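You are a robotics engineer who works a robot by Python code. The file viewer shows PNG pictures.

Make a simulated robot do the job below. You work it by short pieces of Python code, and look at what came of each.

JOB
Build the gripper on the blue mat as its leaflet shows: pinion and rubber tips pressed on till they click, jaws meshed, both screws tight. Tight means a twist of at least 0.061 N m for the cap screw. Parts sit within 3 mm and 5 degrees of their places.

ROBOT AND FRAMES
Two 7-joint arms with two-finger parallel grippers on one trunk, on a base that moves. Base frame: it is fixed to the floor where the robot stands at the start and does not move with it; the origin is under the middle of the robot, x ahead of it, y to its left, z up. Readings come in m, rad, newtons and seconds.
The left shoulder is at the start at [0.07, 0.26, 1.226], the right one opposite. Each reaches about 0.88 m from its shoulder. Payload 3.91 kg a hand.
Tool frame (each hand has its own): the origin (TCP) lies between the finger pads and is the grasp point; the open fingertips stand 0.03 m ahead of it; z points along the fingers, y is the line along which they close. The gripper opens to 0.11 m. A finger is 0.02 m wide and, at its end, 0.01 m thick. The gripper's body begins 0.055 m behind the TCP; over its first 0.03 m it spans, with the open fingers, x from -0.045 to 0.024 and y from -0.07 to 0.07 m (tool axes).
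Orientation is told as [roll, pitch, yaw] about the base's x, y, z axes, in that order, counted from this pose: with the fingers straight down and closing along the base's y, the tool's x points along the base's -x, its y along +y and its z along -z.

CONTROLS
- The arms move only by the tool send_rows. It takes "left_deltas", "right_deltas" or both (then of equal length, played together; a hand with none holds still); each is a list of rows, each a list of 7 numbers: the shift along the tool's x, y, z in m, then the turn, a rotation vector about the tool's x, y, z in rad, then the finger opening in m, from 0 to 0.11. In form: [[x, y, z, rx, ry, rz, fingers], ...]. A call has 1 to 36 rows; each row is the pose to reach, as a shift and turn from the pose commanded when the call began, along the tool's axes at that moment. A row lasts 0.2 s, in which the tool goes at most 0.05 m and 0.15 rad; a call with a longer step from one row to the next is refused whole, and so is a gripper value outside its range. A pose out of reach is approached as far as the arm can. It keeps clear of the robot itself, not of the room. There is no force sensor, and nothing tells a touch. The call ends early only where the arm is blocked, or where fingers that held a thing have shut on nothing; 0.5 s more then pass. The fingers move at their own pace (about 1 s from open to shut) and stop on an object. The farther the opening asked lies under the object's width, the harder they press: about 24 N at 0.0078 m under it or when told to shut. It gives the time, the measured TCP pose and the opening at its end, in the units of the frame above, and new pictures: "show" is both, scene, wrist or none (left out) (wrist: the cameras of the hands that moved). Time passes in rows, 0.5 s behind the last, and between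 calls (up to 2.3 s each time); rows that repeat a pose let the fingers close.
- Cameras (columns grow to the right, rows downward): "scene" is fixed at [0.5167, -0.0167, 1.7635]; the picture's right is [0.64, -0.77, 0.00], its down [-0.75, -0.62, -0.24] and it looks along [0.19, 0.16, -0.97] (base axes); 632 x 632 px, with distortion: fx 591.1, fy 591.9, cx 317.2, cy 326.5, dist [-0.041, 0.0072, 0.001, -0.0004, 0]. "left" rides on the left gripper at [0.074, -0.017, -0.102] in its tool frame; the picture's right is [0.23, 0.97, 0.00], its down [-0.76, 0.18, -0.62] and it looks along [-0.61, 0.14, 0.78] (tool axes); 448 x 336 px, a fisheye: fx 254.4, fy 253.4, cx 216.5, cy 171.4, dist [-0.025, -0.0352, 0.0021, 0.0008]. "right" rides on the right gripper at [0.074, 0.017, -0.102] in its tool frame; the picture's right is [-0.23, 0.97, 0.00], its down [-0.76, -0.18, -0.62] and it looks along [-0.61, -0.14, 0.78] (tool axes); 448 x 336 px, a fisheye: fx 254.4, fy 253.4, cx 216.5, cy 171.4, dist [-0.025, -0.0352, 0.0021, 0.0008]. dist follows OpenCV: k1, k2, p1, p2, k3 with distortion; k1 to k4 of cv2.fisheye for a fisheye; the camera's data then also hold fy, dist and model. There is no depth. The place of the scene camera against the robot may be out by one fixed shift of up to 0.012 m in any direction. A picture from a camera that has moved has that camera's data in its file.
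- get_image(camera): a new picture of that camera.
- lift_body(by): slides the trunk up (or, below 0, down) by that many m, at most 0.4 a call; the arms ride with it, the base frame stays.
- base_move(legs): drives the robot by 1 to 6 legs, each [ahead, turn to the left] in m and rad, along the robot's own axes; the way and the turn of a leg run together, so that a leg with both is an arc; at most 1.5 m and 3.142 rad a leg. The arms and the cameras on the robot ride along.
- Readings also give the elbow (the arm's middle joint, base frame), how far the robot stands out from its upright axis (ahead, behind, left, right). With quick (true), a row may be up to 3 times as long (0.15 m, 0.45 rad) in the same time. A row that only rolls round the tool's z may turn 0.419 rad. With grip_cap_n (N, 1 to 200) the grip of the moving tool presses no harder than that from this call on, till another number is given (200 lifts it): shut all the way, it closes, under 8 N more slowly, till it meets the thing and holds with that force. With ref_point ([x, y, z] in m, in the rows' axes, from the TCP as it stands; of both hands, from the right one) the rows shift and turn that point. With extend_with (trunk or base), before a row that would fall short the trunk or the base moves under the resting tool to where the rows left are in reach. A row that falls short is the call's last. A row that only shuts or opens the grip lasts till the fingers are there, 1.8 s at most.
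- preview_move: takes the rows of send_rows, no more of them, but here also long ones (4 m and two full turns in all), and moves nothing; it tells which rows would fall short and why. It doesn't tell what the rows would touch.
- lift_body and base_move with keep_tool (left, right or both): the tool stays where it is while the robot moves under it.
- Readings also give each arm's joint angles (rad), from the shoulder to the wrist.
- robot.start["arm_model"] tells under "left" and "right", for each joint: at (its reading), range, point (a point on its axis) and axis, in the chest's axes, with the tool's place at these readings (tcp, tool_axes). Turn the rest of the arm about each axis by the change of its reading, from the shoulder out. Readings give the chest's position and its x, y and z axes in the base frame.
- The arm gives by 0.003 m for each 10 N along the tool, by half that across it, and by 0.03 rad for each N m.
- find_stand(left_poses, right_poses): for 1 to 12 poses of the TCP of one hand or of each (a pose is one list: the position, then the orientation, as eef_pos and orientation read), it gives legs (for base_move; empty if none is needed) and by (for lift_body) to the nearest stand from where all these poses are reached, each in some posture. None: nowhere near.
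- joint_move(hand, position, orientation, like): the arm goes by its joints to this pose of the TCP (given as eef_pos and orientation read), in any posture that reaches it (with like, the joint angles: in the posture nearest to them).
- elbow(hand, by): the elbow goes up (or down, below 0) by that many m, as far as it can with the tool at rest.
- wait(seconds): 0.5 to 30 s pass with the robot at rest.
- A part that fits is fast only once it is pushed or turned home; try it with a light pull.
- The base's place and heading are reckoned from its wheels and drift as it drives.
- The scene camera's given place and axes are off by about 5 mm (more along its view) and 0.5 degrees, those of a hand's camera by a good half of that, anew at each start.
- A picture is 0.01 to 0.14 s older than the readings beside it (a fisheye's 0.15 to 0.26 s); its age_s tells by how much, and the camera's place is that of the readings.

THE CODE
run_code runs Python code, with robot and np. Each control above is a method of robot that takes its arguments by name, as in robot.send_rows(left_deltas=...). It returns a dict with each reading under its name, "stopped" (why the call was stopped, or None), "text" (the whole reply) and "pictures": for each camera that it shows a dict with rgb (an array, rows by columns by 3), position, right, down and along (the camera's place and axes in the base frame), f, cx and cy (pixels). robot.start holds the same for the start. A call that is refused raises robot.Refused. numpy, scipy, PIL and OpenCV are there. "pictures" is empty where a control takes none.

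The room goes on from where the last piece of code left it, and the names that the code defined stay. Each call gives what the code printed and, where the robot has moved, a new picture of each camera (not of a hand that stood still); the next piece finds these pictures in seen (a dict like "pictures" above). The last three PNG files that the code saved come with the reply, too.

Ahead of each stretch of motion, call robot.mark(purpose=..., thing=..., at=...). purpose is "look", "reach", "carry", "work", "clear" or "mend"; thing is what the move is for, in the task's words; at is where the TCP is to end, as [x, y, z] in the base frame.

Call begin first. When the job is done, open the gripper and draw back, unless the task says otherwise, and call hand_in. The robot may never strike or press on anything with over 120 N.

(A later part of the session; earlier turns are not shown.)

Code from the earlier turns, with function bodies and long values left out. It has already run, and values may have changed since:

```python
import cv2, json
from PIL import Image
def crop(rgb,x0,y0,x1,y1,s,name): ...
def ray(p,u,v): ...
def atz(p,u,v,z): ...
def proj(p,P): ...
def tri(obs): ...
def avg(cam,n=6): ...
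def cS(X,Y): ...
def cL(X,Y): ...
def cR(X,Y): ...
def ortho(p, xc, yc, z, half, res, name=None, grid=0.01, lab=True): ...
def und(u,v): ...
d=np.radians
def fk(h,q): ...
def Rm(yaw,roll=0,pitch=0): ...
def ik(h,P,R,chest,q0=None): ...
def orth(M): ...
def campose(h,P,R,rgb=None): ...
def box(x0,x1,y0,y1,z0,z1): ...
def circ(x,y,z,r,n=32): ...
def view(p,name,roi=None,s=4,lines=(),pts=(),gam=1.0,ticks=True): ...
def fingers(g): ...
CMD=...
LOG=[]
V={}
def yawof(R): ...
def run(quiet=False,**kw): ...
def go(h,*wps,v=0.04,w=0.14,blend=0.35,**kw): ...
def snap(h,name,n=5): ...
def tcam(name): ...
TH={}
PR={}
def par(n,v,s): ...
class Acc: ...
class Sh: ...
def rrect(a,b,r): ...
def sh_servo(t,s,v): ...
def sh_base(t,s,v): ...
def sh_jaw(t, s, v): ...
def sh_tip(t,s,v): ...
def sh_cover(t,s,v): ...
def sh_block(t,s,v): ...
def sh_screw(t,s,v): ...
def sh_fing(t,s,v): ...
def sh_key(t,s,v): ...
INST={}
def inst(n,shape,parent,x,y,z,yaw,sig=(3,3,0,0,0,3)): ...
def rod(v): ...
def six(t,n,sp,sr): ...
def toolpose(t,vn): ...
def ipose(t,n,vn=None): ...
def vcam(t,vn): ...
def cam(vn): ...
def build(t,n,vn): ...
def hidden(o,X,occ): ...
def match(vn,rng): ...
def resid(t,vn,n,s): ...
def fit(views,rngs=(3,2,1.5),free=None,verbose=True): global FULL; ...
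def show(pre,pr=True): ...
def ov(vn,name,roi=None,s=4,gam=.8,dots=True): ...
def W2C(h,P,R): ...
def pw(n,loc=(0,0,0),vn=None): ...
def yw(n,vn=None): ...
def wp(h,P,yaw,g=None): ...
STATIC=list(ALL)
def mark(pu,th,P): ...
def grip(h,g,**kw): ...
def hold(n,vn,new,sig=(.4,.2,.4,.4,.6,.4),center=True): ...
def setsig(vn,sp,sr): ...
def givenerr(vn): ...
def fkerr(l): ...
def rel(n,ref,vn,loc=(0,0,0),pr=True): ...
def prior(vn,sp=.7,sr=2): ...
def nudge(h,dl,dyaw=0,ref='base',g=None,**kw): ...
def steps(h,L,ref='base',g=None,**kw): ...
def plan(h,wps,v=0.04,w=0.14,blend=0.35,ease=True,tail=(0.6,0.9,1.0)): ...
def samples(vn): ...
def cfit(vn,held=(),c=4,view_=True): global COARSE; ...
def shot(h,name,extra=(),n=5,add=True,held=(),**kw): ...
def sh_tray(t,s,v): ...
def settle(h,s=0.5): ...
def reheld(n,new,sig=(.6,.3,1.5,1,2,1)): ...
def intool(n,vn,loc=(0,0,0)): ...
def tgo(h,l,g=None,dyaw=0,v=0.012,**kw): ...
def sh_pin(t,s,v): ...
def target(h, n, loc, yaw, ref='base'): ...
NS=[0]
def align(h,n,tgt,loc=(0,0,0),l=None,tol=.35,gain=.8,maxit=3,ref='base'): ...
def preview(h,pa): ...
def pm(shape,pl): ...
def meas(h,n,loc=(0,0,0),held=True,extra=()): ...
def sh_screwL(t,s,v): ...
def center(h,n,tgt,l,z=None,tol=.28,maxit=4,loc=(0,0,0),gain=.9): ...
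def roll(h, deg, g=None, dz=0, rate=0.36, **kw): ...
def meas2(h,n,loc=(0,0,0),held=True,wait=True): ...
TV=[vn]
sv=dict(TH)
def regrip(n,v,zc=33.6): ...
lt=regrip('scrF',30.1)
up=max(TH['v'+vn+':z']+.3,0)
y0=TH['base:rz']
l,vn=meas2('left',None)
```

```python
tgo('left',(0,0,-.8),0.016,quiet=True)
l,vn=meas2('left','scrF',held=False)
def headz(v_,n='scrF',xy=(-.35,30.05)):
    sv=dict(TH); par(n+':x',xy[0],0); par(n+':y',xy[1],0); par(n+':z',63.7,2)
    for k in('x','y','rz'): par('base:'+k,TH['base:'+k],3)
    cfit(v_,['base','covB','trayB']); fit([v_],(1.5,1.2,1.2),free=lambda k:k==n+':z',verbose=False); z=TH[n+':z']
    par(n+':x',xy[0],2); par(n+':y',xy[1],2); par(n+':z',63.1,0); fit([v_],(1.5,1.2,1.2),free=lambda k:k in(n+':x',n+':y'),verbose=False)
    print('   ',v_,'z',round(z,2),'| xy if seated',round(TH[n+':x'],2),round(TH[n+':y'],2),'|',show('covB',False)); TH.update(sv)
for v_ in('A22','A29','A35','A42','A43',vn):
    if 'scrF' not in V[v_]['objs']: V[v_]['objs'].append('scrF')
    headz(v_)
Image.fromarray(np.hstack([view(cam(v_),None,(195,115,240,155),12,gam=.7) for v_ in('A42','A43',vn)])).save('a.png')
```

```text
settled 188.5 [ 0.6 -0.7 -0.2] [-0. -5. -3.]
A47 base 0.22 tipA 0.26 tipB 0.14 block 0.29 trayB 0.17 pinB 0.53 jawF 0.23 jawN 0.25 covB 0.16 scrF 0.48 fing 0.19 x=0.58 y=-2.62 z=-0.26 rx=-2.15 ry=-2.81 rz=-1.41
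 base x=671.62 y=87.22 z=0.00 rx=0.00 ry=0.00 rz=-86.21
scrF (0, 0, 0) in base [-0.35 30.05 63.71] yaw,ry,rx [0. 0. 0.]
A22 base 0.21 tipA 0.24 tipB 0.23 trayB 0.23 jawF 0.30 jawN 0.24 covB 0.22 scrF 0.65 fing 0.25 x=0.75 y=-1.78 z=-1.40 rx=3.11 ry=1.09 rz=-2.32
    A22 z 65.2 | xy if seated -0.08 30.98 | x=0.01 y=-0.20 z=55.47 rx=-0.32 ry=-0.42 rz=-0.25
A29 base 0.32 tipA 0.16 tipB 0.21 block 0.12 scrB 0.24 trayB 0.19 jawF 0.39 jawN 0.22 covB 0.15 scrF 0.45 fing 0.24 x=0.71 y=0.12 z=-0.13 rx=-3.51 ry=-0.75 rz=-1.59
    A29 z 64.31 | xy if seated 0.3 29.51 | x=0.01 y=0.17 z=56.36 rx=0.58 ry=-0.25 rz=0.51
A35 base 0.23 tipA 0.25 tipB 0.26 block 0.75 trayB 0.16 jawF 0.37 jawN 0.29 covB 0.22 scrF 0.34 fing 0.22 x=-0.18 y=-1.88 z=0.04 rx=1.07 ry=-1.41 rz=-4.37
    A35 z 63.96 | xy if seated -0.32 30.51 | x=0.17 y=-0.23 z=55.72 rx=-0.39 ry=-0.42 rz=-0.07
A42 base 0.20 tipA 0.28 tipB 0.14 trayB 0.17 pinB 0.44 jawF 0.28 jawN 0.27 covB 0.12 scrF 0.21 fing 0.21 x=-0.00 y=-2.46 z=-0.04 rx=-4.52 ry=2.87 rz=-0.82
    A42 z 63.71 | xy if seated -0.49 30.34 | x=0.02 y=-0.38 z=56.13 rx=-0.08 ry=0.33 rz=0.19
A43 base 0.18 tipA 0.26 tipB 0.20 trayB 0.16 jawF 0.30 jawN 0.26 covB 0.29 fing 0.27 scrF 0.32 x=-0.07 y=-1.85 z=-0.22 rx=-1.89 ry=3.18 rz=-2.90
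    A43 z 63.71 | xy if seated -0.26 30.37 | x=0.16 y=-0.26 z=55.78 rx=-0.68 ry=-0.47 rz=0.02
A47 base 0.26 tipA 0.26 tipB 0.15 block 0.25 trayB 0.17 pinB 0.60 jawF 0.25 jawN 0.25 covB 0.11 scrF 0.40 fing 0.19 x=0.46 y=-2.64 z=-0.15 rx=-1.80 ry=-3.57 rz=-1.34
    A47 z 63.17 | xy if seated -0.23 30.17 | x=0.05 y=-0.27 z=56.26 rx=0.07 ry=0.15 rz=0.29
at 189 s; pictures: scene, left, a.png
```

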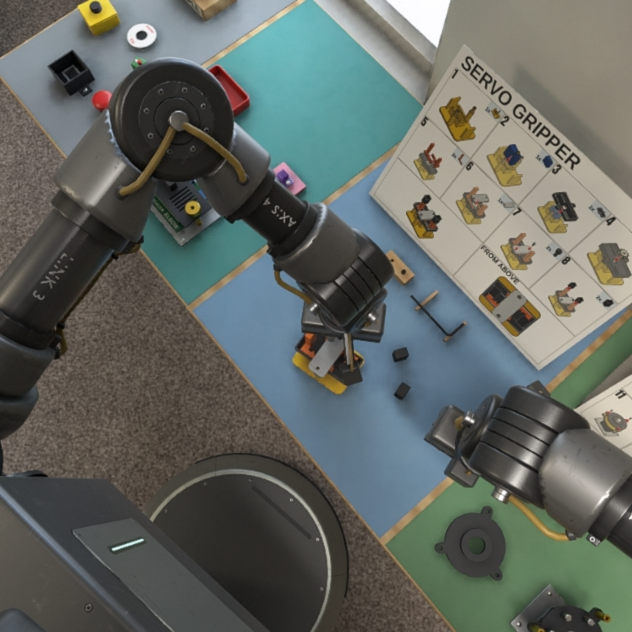

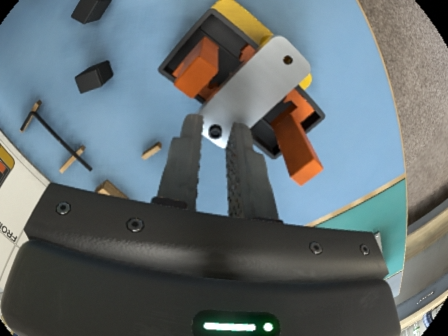

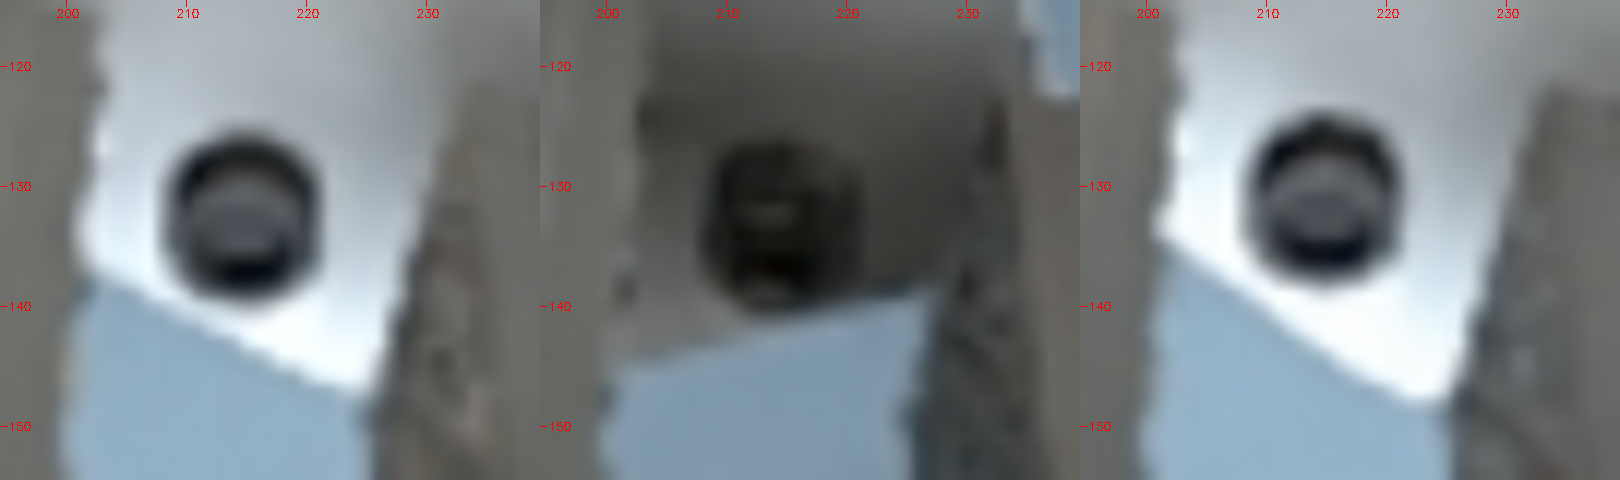

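```python
def baseyaw():
    for k in('x','y','rz'): par('base:'+k,TH['base:'+k],8)
    p=avg('right',2); V['RQ']=dict(V['R20'],rgb=p['rgb'],same='R20',objs=['base','trayB'],occ=['covB','jawF'])
    for k in('coef','gx','gy'): V['RQ'].pop(k,None)
    return np.abs(cv2.GaussianBlur(p['rgb'],(0,0),1).astype(float)-REF[0])[60:125,45:90].mean()
def setref(): REF[0]=cv2.GaussianBlur(avg('right',2)['rgb'],(0,0),1).astype(float)
REF=[None]
roll('left',-300,rate=.4)
lt=regrip('scrF',30.1)
tgo('left',(0,0,.5),quiet=True)
tot=0
while tot<300:
    setref(); roll('left',18,rate=.4); tot+=18; c=baseyaw(); print(tot,'change',round(c,1))
    if c>7: break
settle('left'); view(avg('right',3),'b.png',(0,30,130,170),6); view(avg('left',3),'a.png',(60,0,400,240),3)
```

```text
left t 191.9 yaw -28.0 err [ 0.4 -1.4 -0.1] [ 4. -0. -0.] gap 0.0165 q [1.655, 0.209, -1.915, 1.782, -1.237, 0.012, 2.648]
settled 192.4 [ 0.4 -1.3 -0.2] [ 3. -1. -2.]
A48 base 0.31 tipA 0.21 tipB 0.19 block 0.40 trayB 0.20 jawF 0.30 jawN 0.28 covB 0.27 fing 0.21 x=0.62 y=-2.30 z=-1.04 rx=-0.35 ry=1.30 rz=-2.14
 base x=671.52 y=87.50 z=0.00 rx=0.00 ry=0.00 rz=-86.21
head in tool [ 0.06 -0.15 32.51]
A49 base 0.42 tipA 0.29 tipB 0.25 block 0.31 trayB 0.23 jawF 0.29 jawN 0.25 covB 0.27 fing 0.18 x=0.80 y=-2.65 z=-0.90 rx=1.45 ry=1.73 rz=-2.47
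 base x=671.56 y=87.13 z=0.00 rx=0.00 ry=0.00 rz=-86.16
gripped: head in tool [ 0.13 -0.22 33.19] gap 0.0071
left t 194.3 yaw -46.0 err [ 1.6 -1.   0.2] [-1. -2. -1.] gap 0.0063 q [1.669, 0.211, -1.934, 1.787, -1.215, 0.021, 2.337]
18 change 7.3
settled 194.8 [ 1.6 -1.   0.2] [-1. -2. -1.]
at 195 s; pictures: scene, left, b.png, a.png
```

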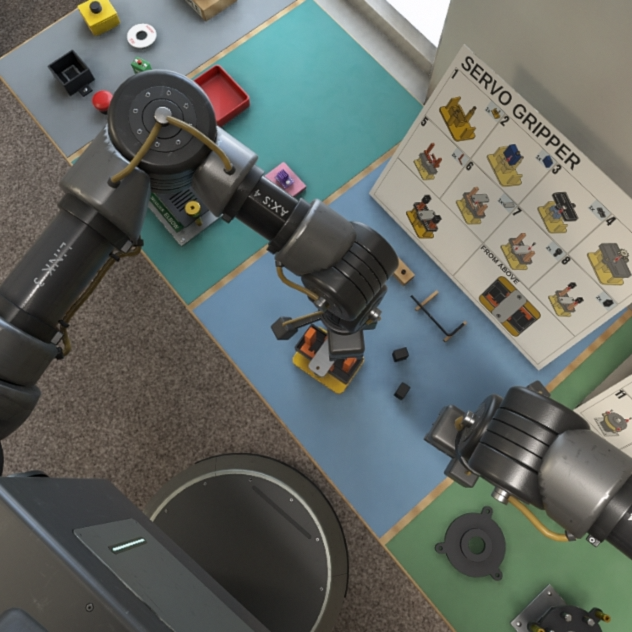

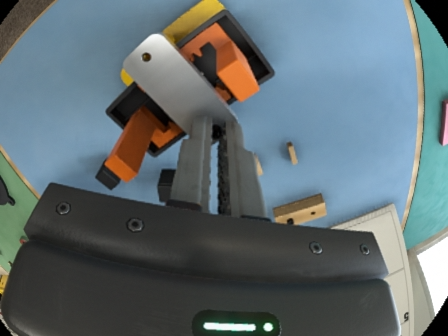

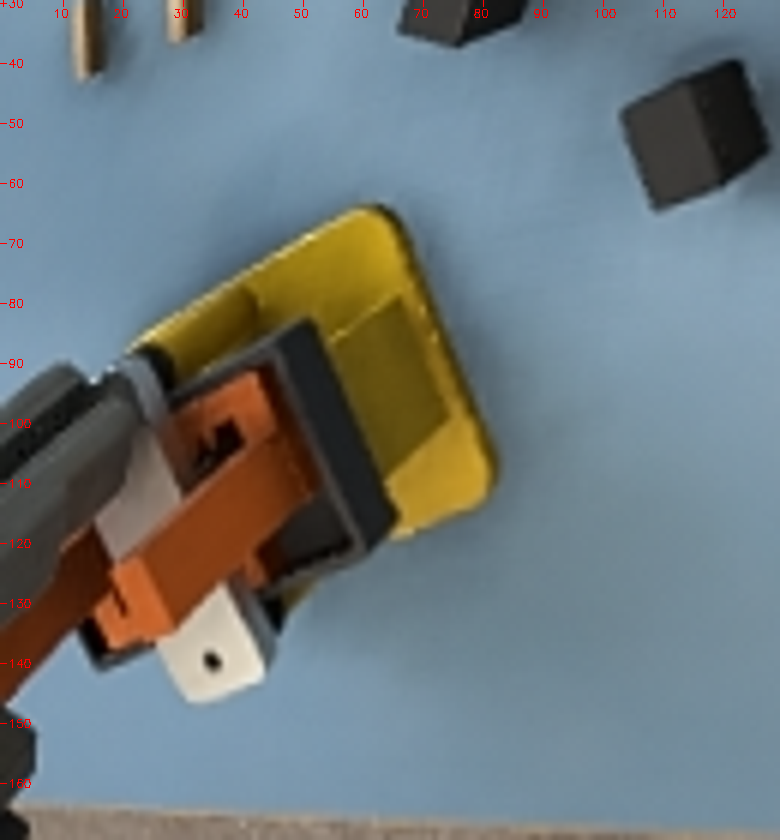

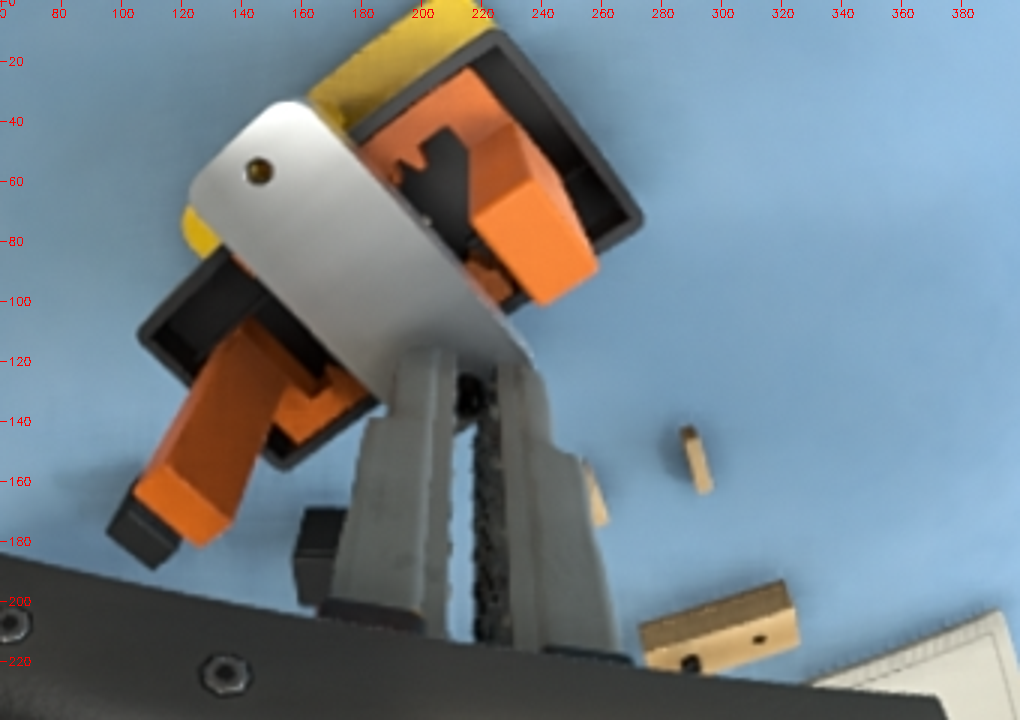

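```python
y0=TH['base:rz']; l,vn=meas2('left',None,wait=False); intool('covB',vn,(0,30.2,TH['c.t'])); print('base turned',TH['base:rz']-y0)
Image.fromarray(np.hstack([view(cam(v_),None,(195,110,240,155),12,gam=.5) for v_ in('A48','A49',vn)])).save('a.png')
print([(l_[5]['t'],l_[5]['left_finger_gap']) for l_ in LOG[-8:]])
```

```text
A50 base 0.23 tipA 0.33 tipB 0.21 block 0.15 scrB 0.14 trayB 0.35 pinB 0.27 jawF 0.27 jawN 0.26 covB 0.19 fing 0.29 x=0.86 y=-1.11 z=-0.22 rx=-4.86 ry=-0.78 rz=0.26
 base x=672.06 y=88.10 z=0.00 rx=0.00 ry=0.00 rz=-85.44
covB in tool [-0.33 -0.27 33.46] yaw diff -39.45
base turned 0.7248407379768196
[(188.0, 0.0165), (188.5, 0.0165), (191.9, 0.0165), (192.4, 0.0165), (193.1, 0.0071), (193.4, 0.0068), (194.3, 0.0063), (194.8, 0.0063)]
at 195 s; pictures: a.png
```

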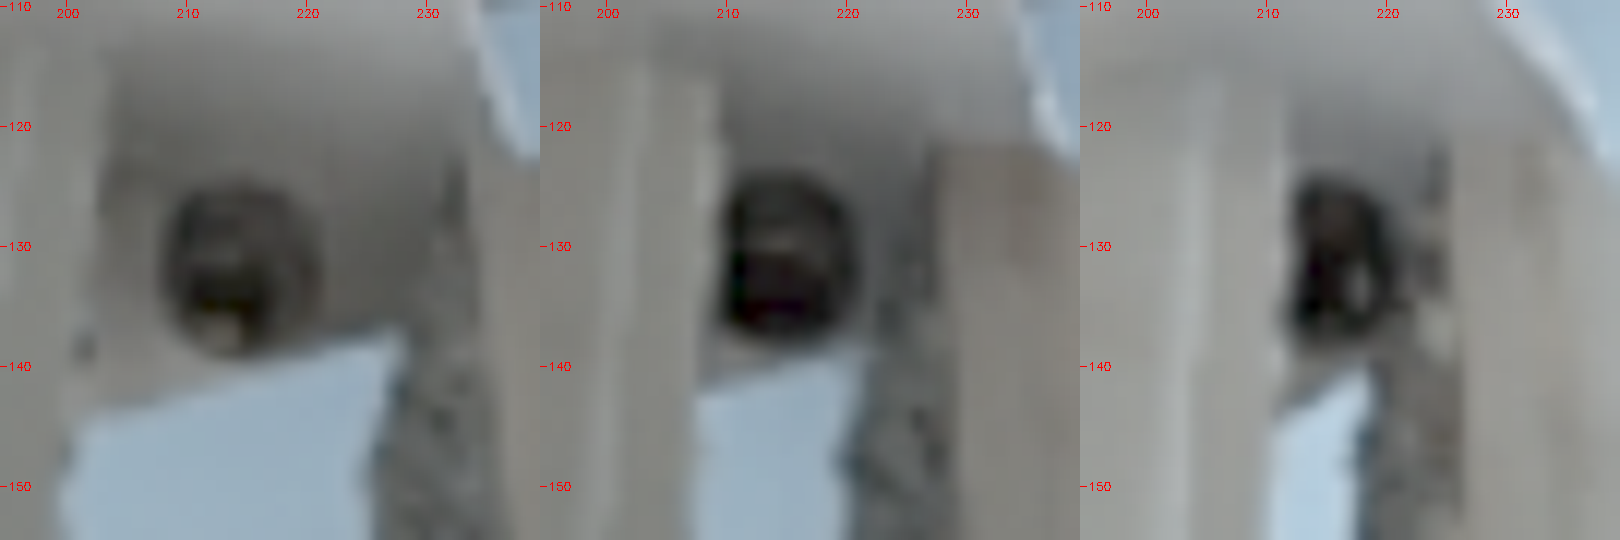

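```python
tgo('left',(0,0,.9),0.014,quiet=True); grip('left',0.0,quiet=True)
l,vn=meas2('left',None); intool('covB',vn,(0,30.2,TH['c.t'])); print('gap',V[vn]['gap'])
def turn_free(step,n):
    for k in range(n):
        y0=TH['base:rz']; roll('left',step,rate=.4); settle('left')
        NS[0]+=1; vn='A%d'%NS[0]; shot('left',vn,add=False)
        best=None; sv=dict(TH); c=toolpose(Acc(),vn)[0][:2]
        for a in np.arange(2,-step-3,-2.):
            TH.update(sv)
            for k_ in('x','y','z','rx','ry','rz'): TH['v'+vn+':'+k_]=PR['v'+vn+':'+k_][0]
            q=c+rod([0,0,d(a)])[:2,:2]@(np.array([sv['base:x'],sv['base:y']])-c); TH['base:x'],TH['base:y']=q; TH['base:rz']=sv['base:rz']+a
            S=match(vn,2); sc=sum((s['w']*np.exp(-s['off']**2/4)).sum() for n_,s in S.items() if n_ in('base','trayB','covB','jawF','jawN'))
            if best is None or sc>best[0]: best=(sc,dict(TH))
        TH.update(best[1])
        for k_ in('x','y','rz'): par('base:'+k_,TH['base:'+k_],3)
        cfit(vn,['base']); lt=intool('covB',vn,(0,VV,TH['c.t'])); print('>>> base turned %.2f'%(TH['base:rz']-y0))
        if TH['base:rz']-y0<-2.5: break
    return vn
VV=30.2
vn=turn_free(25,4); ov(vn,'a.png',(60,0,400,240),3)
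```

```text
settled 197.1 [ 1.7 -1.1 -1.1] [-0. -1. -1.]
A51 base 0.23 tipA 0.29 tipB 0.32 block 0.16 trayB 0.32 pinB 0.59 jawF 0.29 jawN 0.27 covB 0.21 fing 0.37 x=1.42 y=-1.19 z=-0.99 rx=-4.73 ry=0.54 rz=-0.25
 base x=672.37 y=88.24 z=0.00 rx=0.00 ry=0.00 rz=-85.35
covB in tool [ 0.01 -0.24 31.78] yaw diff -39.34
gap 0.0071
left t 198.1 yaw -71.0 err [ 1.8 -2.1 -1.4] [-2. -1.  1.] gap 0.0071 q [1.688, 0.199, -1.984, 1.789, -1.164, 0.031, 1.909]
settled 198.6 [ 1.8 -2.1 -1.4] [0. 0. 1.]
A52 base 0.23 tipA 0.21 tipB 0.52 block 0.13 scrB 0.51 trayB 0.33 jawF 0.57 jawN 0.29 covB 0.20 fing 0.34 x=1.21 y=-1.65 z=-1.17 rx=-2.90 ry=1.85 rz=7.64
A52 base 0.23 tipA 0.19 tipB 0.51 block 0.08 scrB 0.20 trayB 0.26 jawF 0.40 jawN 0.31 covB 0.23 fing 0.34 x=0.97 y=-1.70 z=-1.09 rx=-2.45 ry=1.95 rz=1.51
covB in tool [-0.05  0.03 31.68] yaw diff -15.19
>>> base turned -0.75
left t 200.1 yaw -96.0 err [ 2.2 -2.2 -1.3] [-2.  2.  1.] gap 0.0071 q [1.723, 0.185, -2.039, 1.796, -1.108, 0.054, 1.489]
settled 200.7 [ 1.9 -1.7 -1.1] [-2.  1.  1.]
A53 base 0.55 tipA 1.09 tipB 0.51 block 0.12 scrB 0.16 trayB 0.52 pinB 0.84 jawF 0.77 jawN 0.55 covB 0.69 fing 0.33 x=1.53 y=-2.99 z=-1.40 rx=0.86 ry=2.51 rz=8.99
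A53 base 0.30 tipA 0.27 tipB 0.16 block 0.10 scrB 0.14 trayB 0.27 pinB 0.20 jawF 0.38 jawN 0.42 covB 0.24 fing 0.33 x=1.38 y=-1.03 z=-0.85 rx=-3.75 ry=4.00 rz=1.06
covB in tool [ 0.05  0.24 31.92] yaw diff 6.31
>>> base turned -3.52
at 201 s; pictures: scene, left, a.png
```

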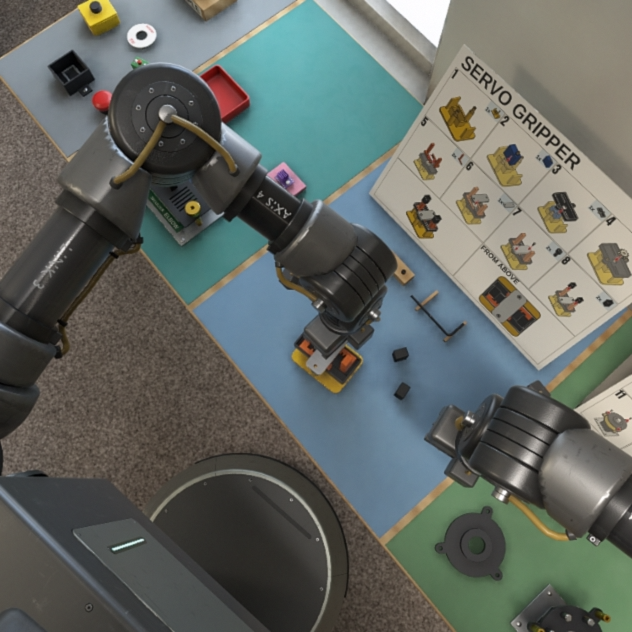

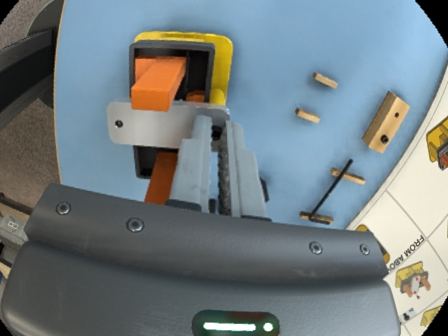

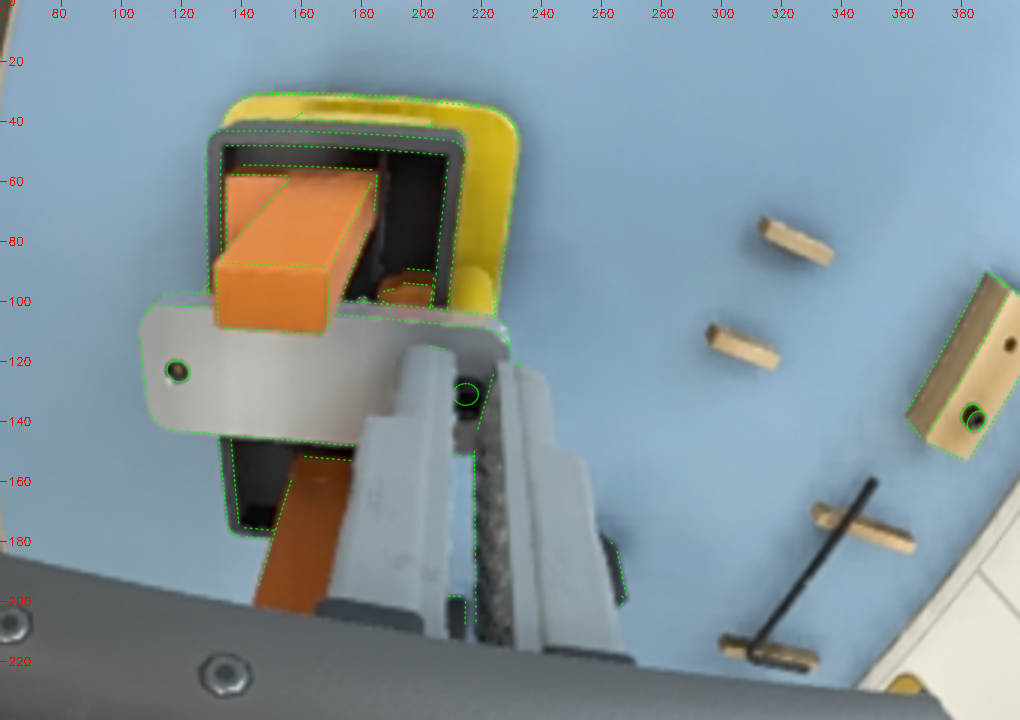

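```python
tgo('left',(0,0,3.0),quiet=True)
vn=turn_free(22,3); ov(vn,'a.png',(60,0,400,240),3)
```

```text
left t 201.9 yaw -118.0 err [ 0.5 -1.7  1.3] [-3. -1. -1.] gap 0.0073 q [1.74, 0.18, -2.07, 1.803, -1.075, 0.058, 1.114]
settled 202.5 [ 0.5 -1.6  1.3] [-3. -1. -2.]
A54 base 0.39 tipB 0.23 block 0.12 scrB 0.18 trayB 0.20 pinB 0.47 jawF 0.32 jawN 0.43 covB 0.28 fing 0.47 x=1.19 y=-0.79 z=1.73 rx=-4.27 ry=-0.96 rz=-0.82
A54 base 0.36 tipB 0.19 block 0.12 scrB 0.13 trayB 0.21 pinB 0.49 jawF 0.34 jawN 0.41 covB 0.28 fing 0.47 x=0.89 y=-0.58 z=1.83 rx=-4.58 ry=-2.14 rz=-0.61
covB in tool [-0.05  0.32 31.6 ] yaw diff 28.45
>>> base turned 0.05
left t 203.3 yaw -140.0 err [ 0.2 -1.9  1.3] [-1.  3.  5.] gap 0.0074 q [1.773, 0.159, -2.122, 1.806, -1.021, 0.084, 0.75]
settled 203.8 [ 0.1 -1.9  1.3] [-3.  2.  1.]
A55 base 0.32 tipA 0.23 tipB 0.22 block 0.12 scrB 0.17 trayB 0.33 pinB 0.31 jawF 0.48 jawN 0.33 covB 0.27 fing 0.39 x=0.82 y=-0.98 z=2.08 rx=-2.06 ry=1.53 rz=3.46
A55 base 0.32 tipA 0.25 tipB 0.23 block 0.11 scrB 0.10 trayB 0.33 pinB 0.40 jawF 0.56 jawN 0.32 covB 0.27 fing 0.39 x=0.78 y=-0.56 z=2.20 rx=-2.96 ry=1.28 rz=2.50
covB in tool [ 0.25  0.19 31.98] yaw diff 50.04
>>> base turned -0.24
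left t 204.7 yaw -162.0 err [-0.  -1.7  1.3] [-0.  1.  1.] gap 0.0069 q [1.799, 0.141, -2.171, 1.812, -0.97, 0.094, 0.38]
settled 205.2 [-0.  -1.7  1.3] [ 1.  3. -6.]
A56 base 0.30 tipA 0.19 tipB 0.25 trayB 0.25 pinB 0.16 jawF 0.23 jawN 0.20 covB 0.36 fing 0.31 x=0.55 y=-0.67 z=1.96 rx=-0.23 ry=2.54 rz=-2.57
A56 base 0.32 tipA 0.18 tipB 0.25 trayB 0.24 pinB 0.15 jawF 0.18 jawN 0.21 covB 0.36 fing 0.31 x=0.90 y=-0.91 z=1.77 rx=-0.03 ry=3.69 rz=-4.78
covB in tool [ 0.62  0.19 31.54] yaw diff 72.24
>>> base turned -0.22
at 205 s; pictures: scene, left, a.png
```

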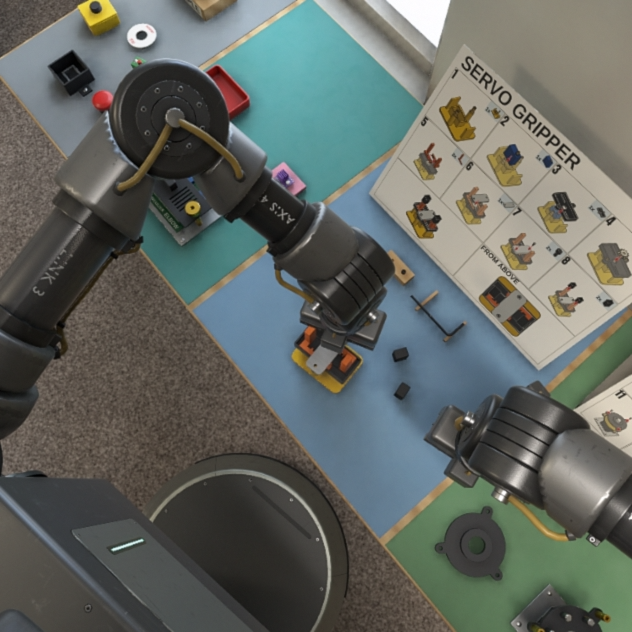

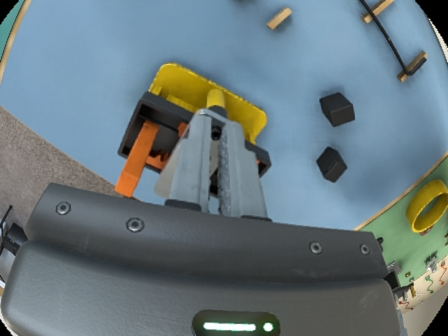

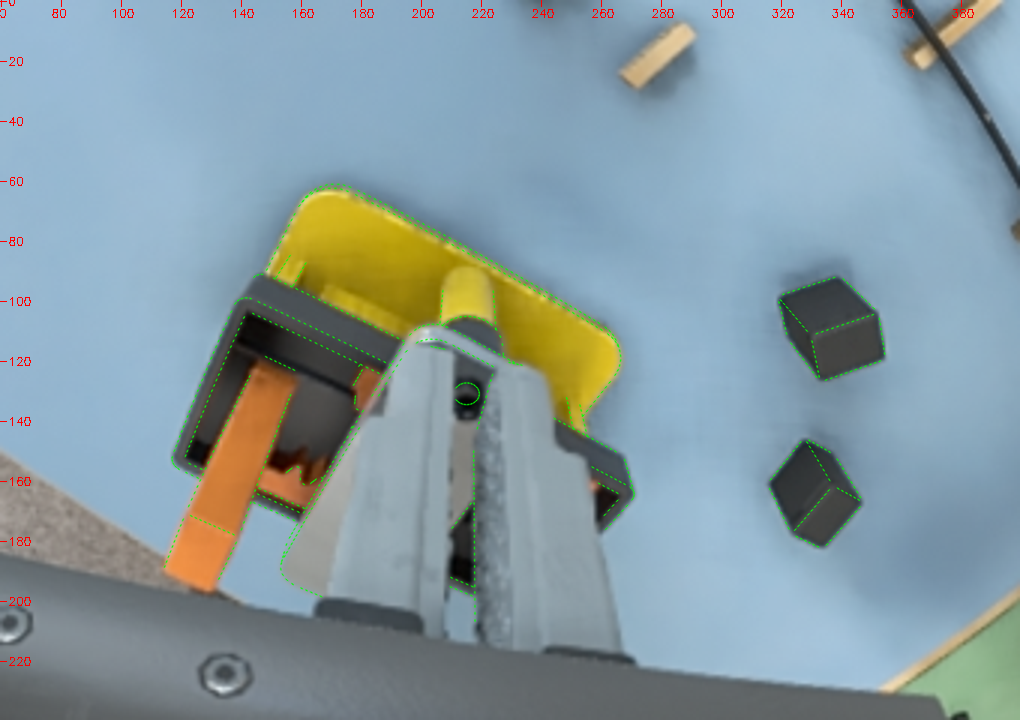

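```python
tgo('left',(0,0,-2.6),quiet=True)
vn=turn_free(12,1); ov(vn,'a.png',(60,0,400,240),3)
```

```text
left t 206.6 yaw -174.0 err [ 1.3 -0.6 -0.5] [ 1.  4. -3.] gap 0.0068 q [1.812, 0.134, -2.189, 1.813, -0.951, 0.105, 0.175]
settled 207.3 [ 1.4 -0.5 -0.5] [ 1.  4. -1.]
A57 base 0.63 tipA 0.23 tipB 0.23 trayB 0.52 jawF 0.32 jawN 0.49 covB 0.71 fing 0.25 x=1.06 y=-1.40 z=0.18 rx=1.93 ry=4.66 rz=1.69
A57 base 0.38 tipA 0.22 tipB 0.18 trayB 0.23 jawF 0.55 jawN 0.27 covB 0.43 fing 0.25 x=1.41 y=-1.53 z=-0.50 rx=0.48 ry=6.21 rz=-1.26
covB in tool [ 0.77  0.18 31.87] yaw diff 78.32
>>> base turned -5.71
at 208 s; pictures: scene, left, a.png
```

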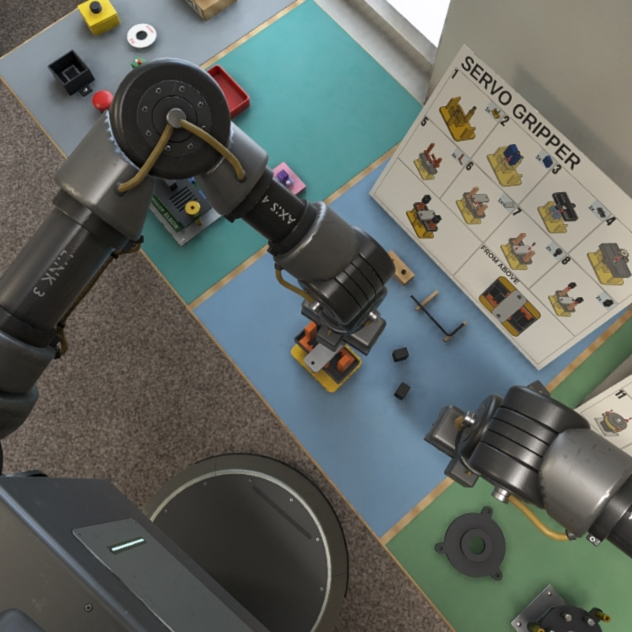

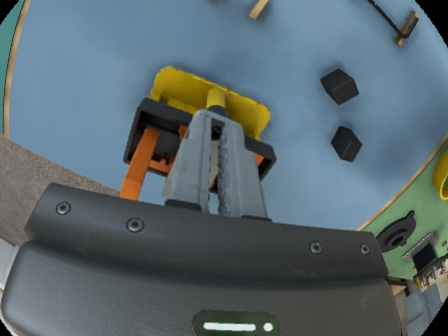

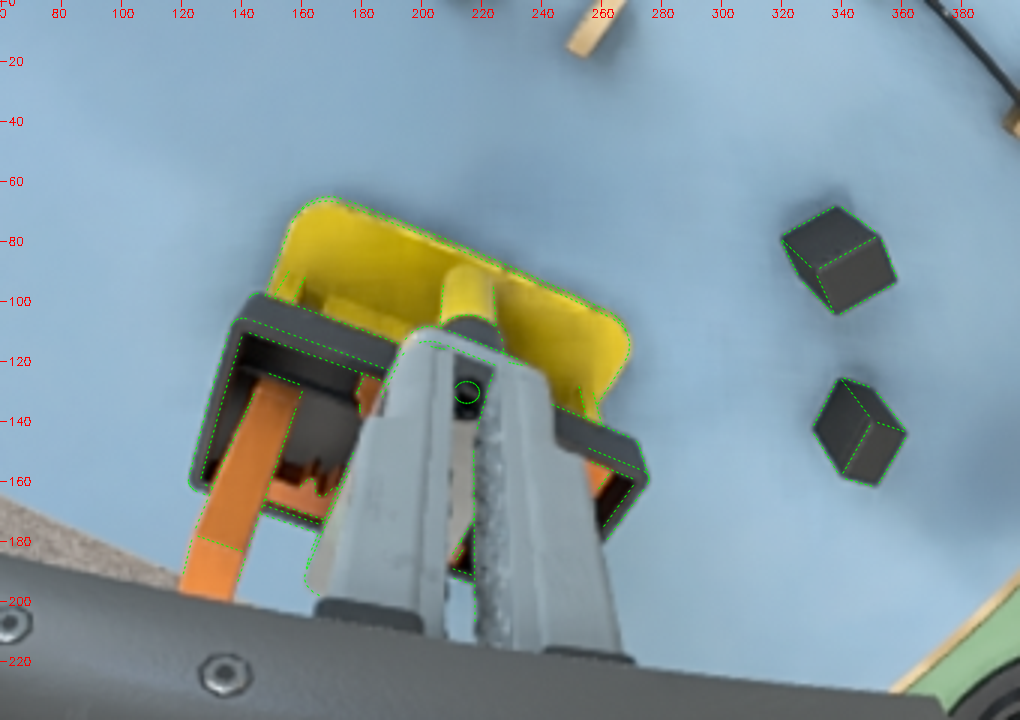

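```python
tgo('left',(0,0,2.5),quiet=True)
roll('left',100,rate=.2); l,vn=meas2('left',None); intool('covB',vn,(0,30.2,TH['c.t']))
ov(vn,'a.png',(60,0,400,240),3)
```

```text
left t 211.0 yaw 86.0 err [ 0.9 -2.5  1.9] [-1. -5. -1.] gap 0.0074 q [1.833, 0.119, -2.229, 1.822, -0.904, 0.106, -1.552]
settled 211.5 [ 0.9 -2.5  1.9] [-1. -5. -3.]
A58 base 0.29 block 0.16 scrB 0.09 trayB 0.33 pinB 0.62 jawF 0.19 jawN 0.29 covB 0.29 fing 0.44 x=0.33 y=-2.74 z=1.81 rx=-3.09 ry=-9.54 rz=-2.44
 base x=672.36 y=93.14 z=0.00 rx=0.00 ry=0.00 rz=-97.97
covB in tool [ 0.33 -0.42 31.7 ] yaw diff -183.83
at 212 s; pictures: scene, left, a.png
```

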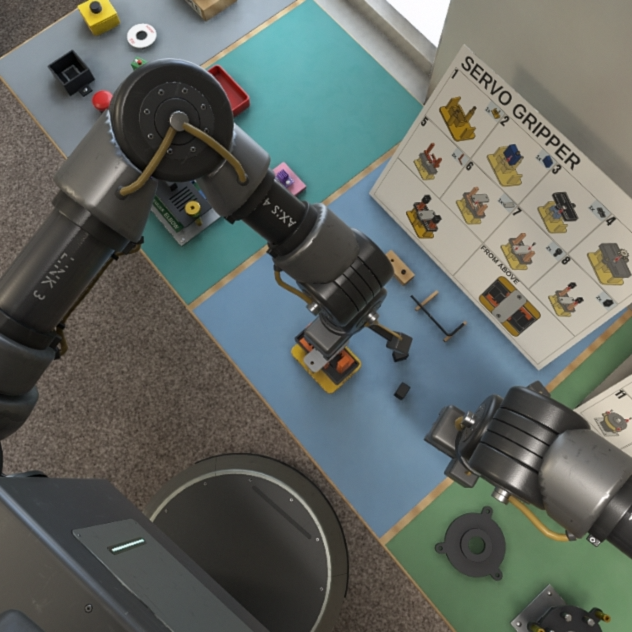

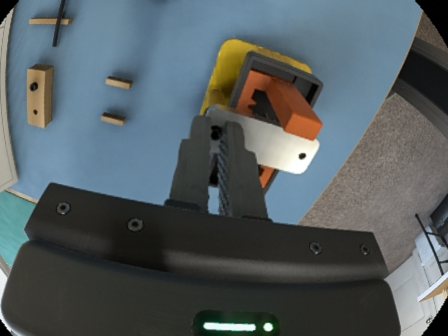

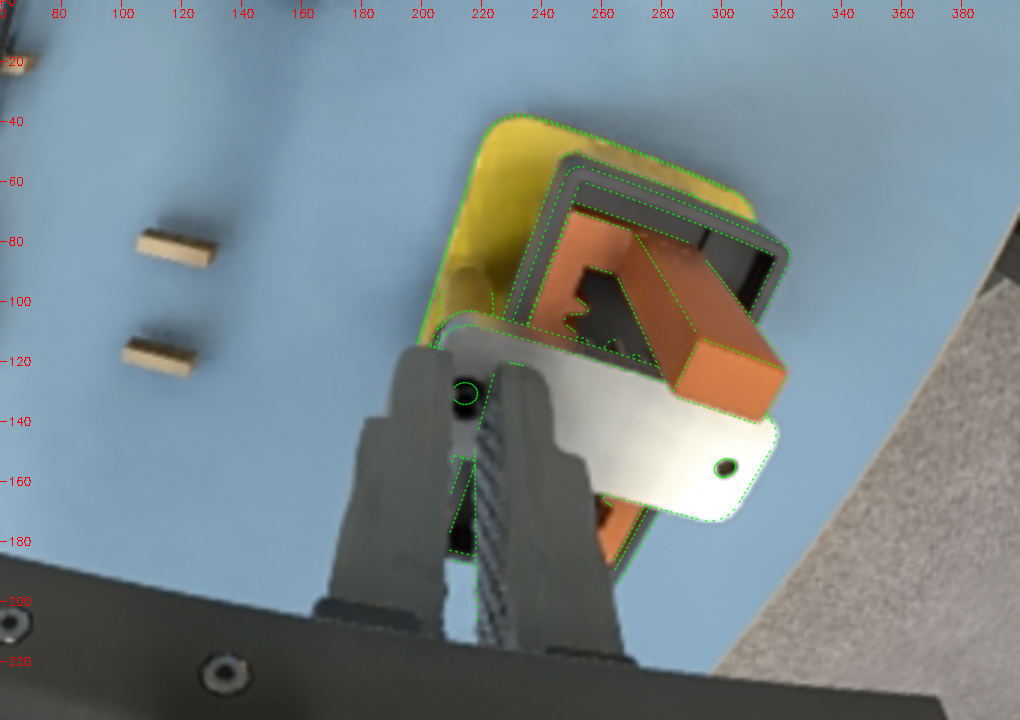

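```python
mark('clear','first screw',CMD['left'][0]*1e3+[0,0,30])
tgo('left',(0,0,-2.5),0.016,quiet=True)
inst('scrF',sh_screw,'base',-.2,30.15,63.0,0,(.4,.4,.6,0,0,0)); STATIC.append('scrF')
S=pw('scrB'); S[2]=TH['tz']+TH['k.h']
mark('reach','second screw',S+[0,0,32])
go('left',(CMD['left'][0]+[0.004,0,.025],None,.018),wp('left',[760,92,925],-205,.018),wp('left',S+[-15,0,75],-115,.016),wp('left',S+[-.9,1.1,50],-100,.016),wp('left',S+[-.9,1.1,31.8],-100,.016),v=0.035); settle('left')
shot('left','L40',add=False); l=intool('scrB','L40'); lb=intool('block','L40',(0,-14,TH['k.h']))
ov('L40','a.png',(150,70,280,190),7,.7)
```

```text
left t 218.1 cmd [0.8667 0.0861 0.8478] yaw -100.0 err mm [ 1.  -2.  -1.3] mrad [-0.  3. -7.] gap 0.016 q [1.475, -0.11, -1.979, 0.59, -1.264, 0.272, 0.586]
settled 218.7 [ 1.1 -2.1 -1.3] [-0.  3. -7.]
L40 base 0.16 block 0.26 scrB 0.24 trayB 0.28 fing 0.27 x=1.47 y=-1.03 z=-0.01 rx=0.56 ry=3.90 rz=-6.99
scrB in tool [-0.16 -0.42 31.37] yaw diff 100.40
block in tool [-0.09 -0.32 31.79] yaw diff 90.42
at 219 s; pictures: scene, left, a.png
```

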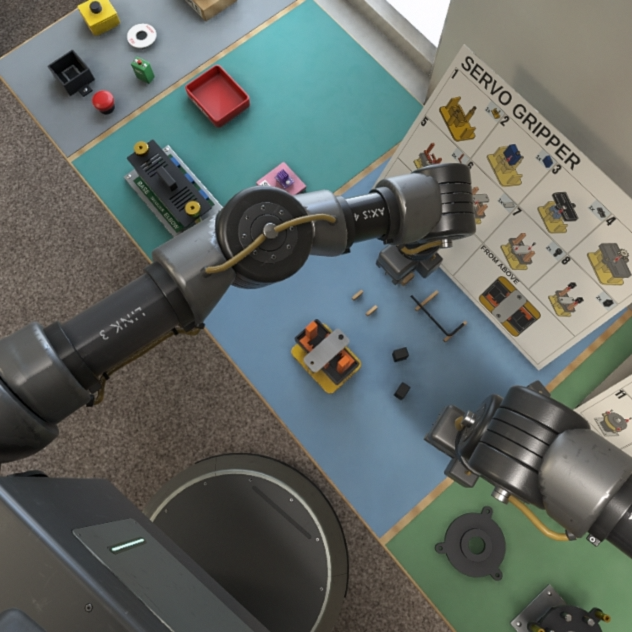

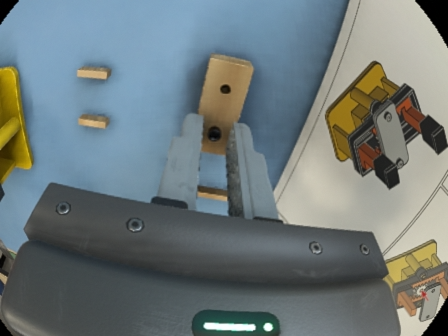

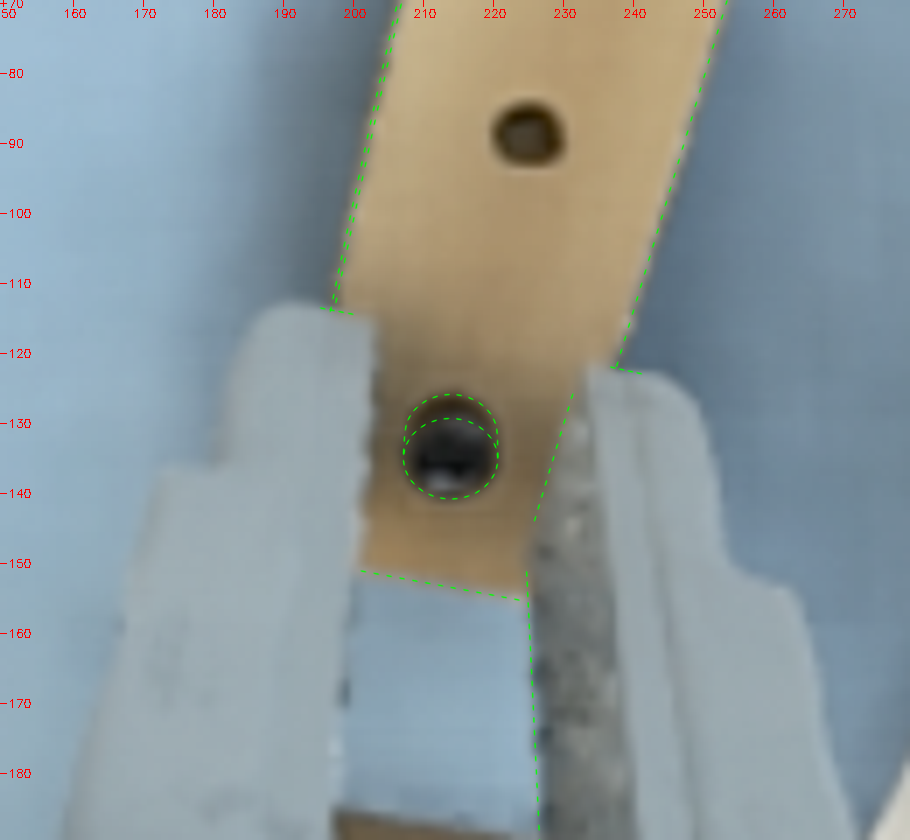

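```python
grip('left',0.0)
hold('scrB','L40','scrI',(.3,.2,.2,1,1,0)); INST['scrI']=(sh_screwL,'tool'); par('scrI:z',31.7,.2)
HN=pw('base',(0,-TH['post'],63)); T=HN+[0,0,31.7+12.5]-[1.2,-1.0,-1.0]
mark('carry','second screw',HN+[0,0,34.4])
P0=CMD['left'][0]
go('left',(P0+[-.0003,0,.008],None,None),(P0+[-.0003,0,.05],None,None),wp('left',[770,92,960],-65),wp('left',T+[5,0,52],-30),wp('left',T+[0,0,20],-30),wp('left',T,-30),v=0.03); 
l,vn=meas2('left','scrI'); cfit(vn,['base','covB','trayB','jawF','jawN','scrF']); l=rel('scrI','base',vn)[0]; rel('covB','base',vn,(0,-30.2,7))
for k in('covB','jawF','jawN','scrF','scrI'): show(k)
ov(vn,'a.png',(60,0,400,240),4)
```

```text
left t 219.7 cmd [0.8667 0.0861 0.8478] yaw -100.0 err mm [ 1.3 -2.1 -1.3] mrad [ 1.  3. -7.] gap 0.0073 q [1.475, -0.112, -1.981, 0.586, -1.264, 0.274, 0.586]
held [-0.1639 -0.4247 31.3723] 100.40058410447537
left t 223.3 cmd [0.6415 0.0983 0.9087] yaw -30.0 err mm [-0.1 -2.3 -1.1] mrad [ 1.  2. -1.] gap 0.0073 q [1.689, 0.229, -1.92, 2.046, -1.232, -0.04, 2.84]
settled 223.8 [ 0.1 -2.3 -1.3] [ 1.  2. -1.]
A59 base 0.29 tipA 0.30 trayB 0.26 jawF 0.27 jawN 0.32 covB 0.56 scrI 0.30 fing 0.31 x=-0.26 y=-2.91 z=-1.00 rx=2.22 ry=-0.43 rz=-2.13
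 base x=672.91 y=92.57 z=0.00 rx=0.00 ry=0.00 rz=-98.29
scrI (0, 0, 0) in base [  1.89 -31.37  75.57] yaw,ry,rx [168.57  -0.33   0.13]
A59 base 0.21 tipA 0.27 trayB 0.22 jawF 0.16 jawN 0.23 covB 0.21 scrI 0.30 fing 0.31 x=-0.24 y=-2.77 z=-1.02 rx=0.82 ry=0.54 rz=-2.06
scrI (0, 0, 0) in base [  1.44 -31.16  75.55] yaw,ry,rx [168.25  -0.23   0.16]
covB (0, -30.2, 7) in base [ -0.18 -30.5   62.69] yaw,ry,rx [ 0.05 -0.08 -0.16]
covB x=-0.19(0.27) y=-0.32(0.39) z=55.60(0.75) rx=-0.16(0.61) ry=-0.08(0.85) rz=0.05(0.46)
jawF x=35.56(0.37) y=0.19(0.45) z=46.26(0.47) rx=-0.21(0.64) ry=-0.43(0.45) rz=-180.04(0.99)
jawN x=-36.02(0.17) y=0.43(0.31) z=46.48(0.44) rx=0.10(0.37) ry=0.69(0.21) rz=-0.37(0.43)
scrF x=-0.20(0.15) y=30.15(0.14) z=63.00(0.26) rx=0.00 ry=0.00 rz=0.00
scrI x=-0.44(0.17) y=-0.00(0.15) z=31.63(0.19) rx=-0.17(0.88) ry=0.15(0.91) rz=100.40
at 224 s; pictures: scene, left, a.png
```

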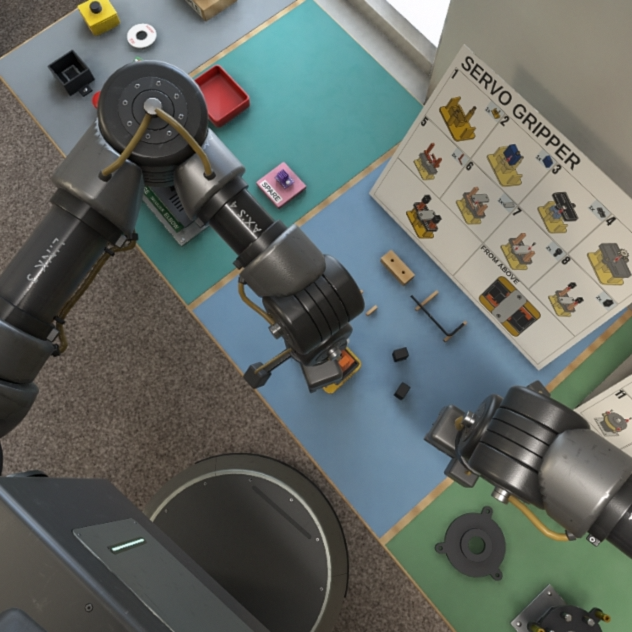

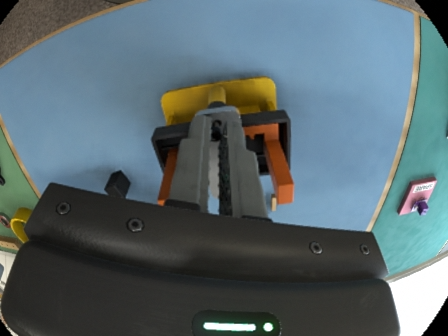

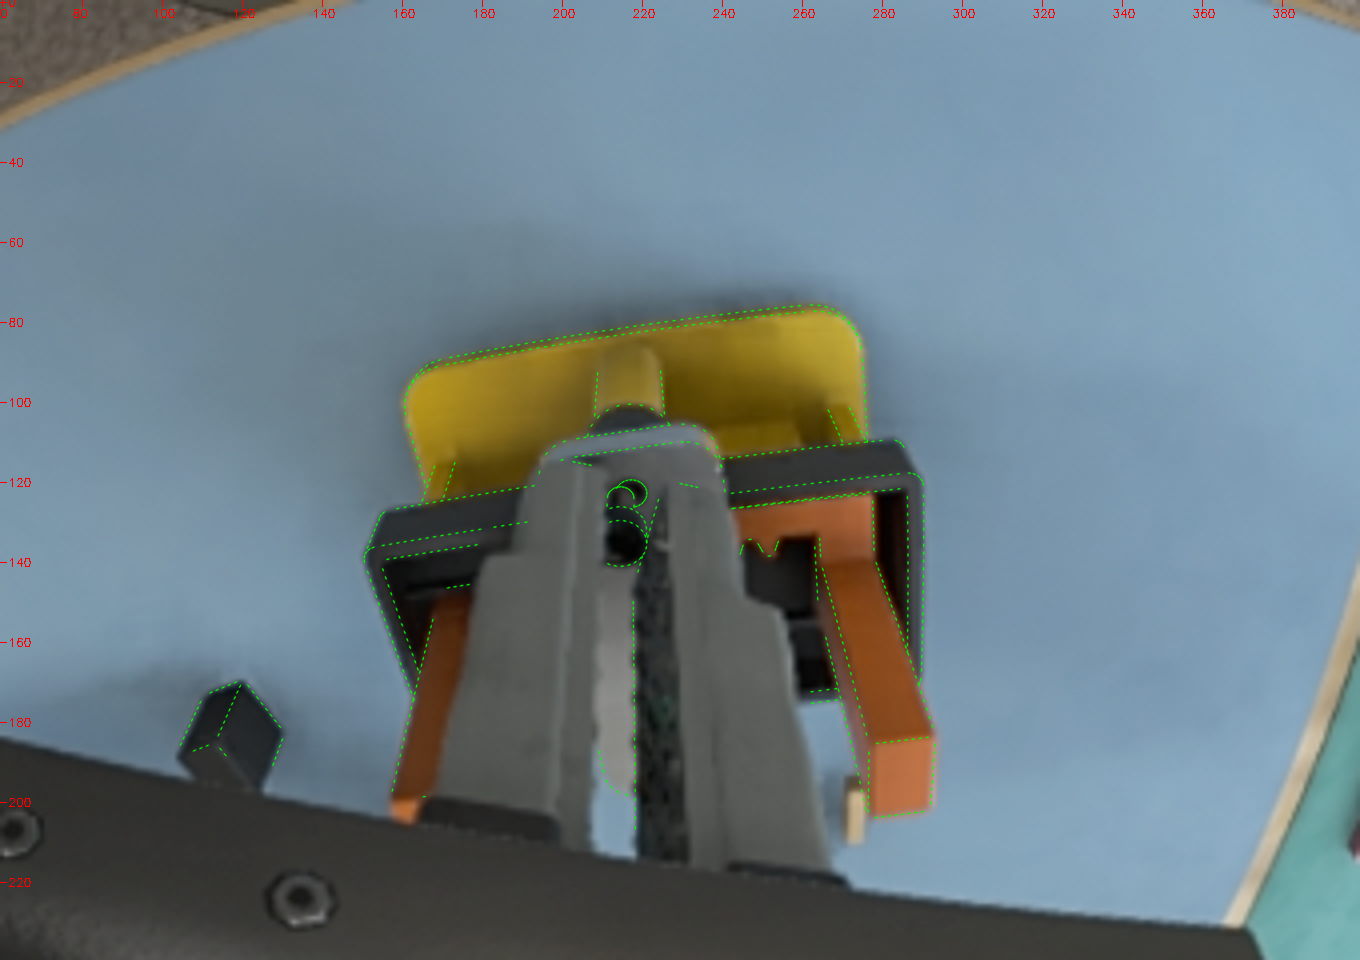

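```python
import inspect
for L_ in [x for x in LOG if x[0]=='left'][-5:]: print((L_[1]*1e3).round(2),(L_[3]*1e3).round(2))
e=np.array([-0.15,-30.3])-l[:2]; print(e)
steps('left',[(e[0]*.6,e[1]*.6,-0.8)],quiet=True)
l,vn=meas2('left','scrI'); ov(vn,'a.png',(130,90,330,260),4)
```

```text
[866.67  86.07 847.81] [867.7  84.1 846.5]
[866.67  86.07 847.81] [867.8  84.  846.5]
[866.67  86.07 847.81] [868.   84.  846.5]
[641.46  98.3  908.69] [641.4  96.  907.6]
[641.46  98.3  908.69] [641.6  96.  907.4]
[-1.5945  0.8598]
settled 225.0 [ 1.6 -1.3 -1. ] [ 1.  2. -3.]
A60 base 0.22 tipA 0.25 trayB 0.19 jawF 0.22 jawN 0.28 covB 0.27 scrI 0.40 fing 0.34 x=0.61 y=-1.60 z=-1.53 rx=-0.43 ry=1.02 rz=-4.63
 base x=672.88 y=92.56 z=0.00 rx=0.00 ry=0.00 rz=-98.06
scrI (0, 0, 0) in base [ -0.56 -30.23  74.23] yaw,ry,rx [168.19   0.14   0.15]
at 225 s; pictures: scene, a.png
```

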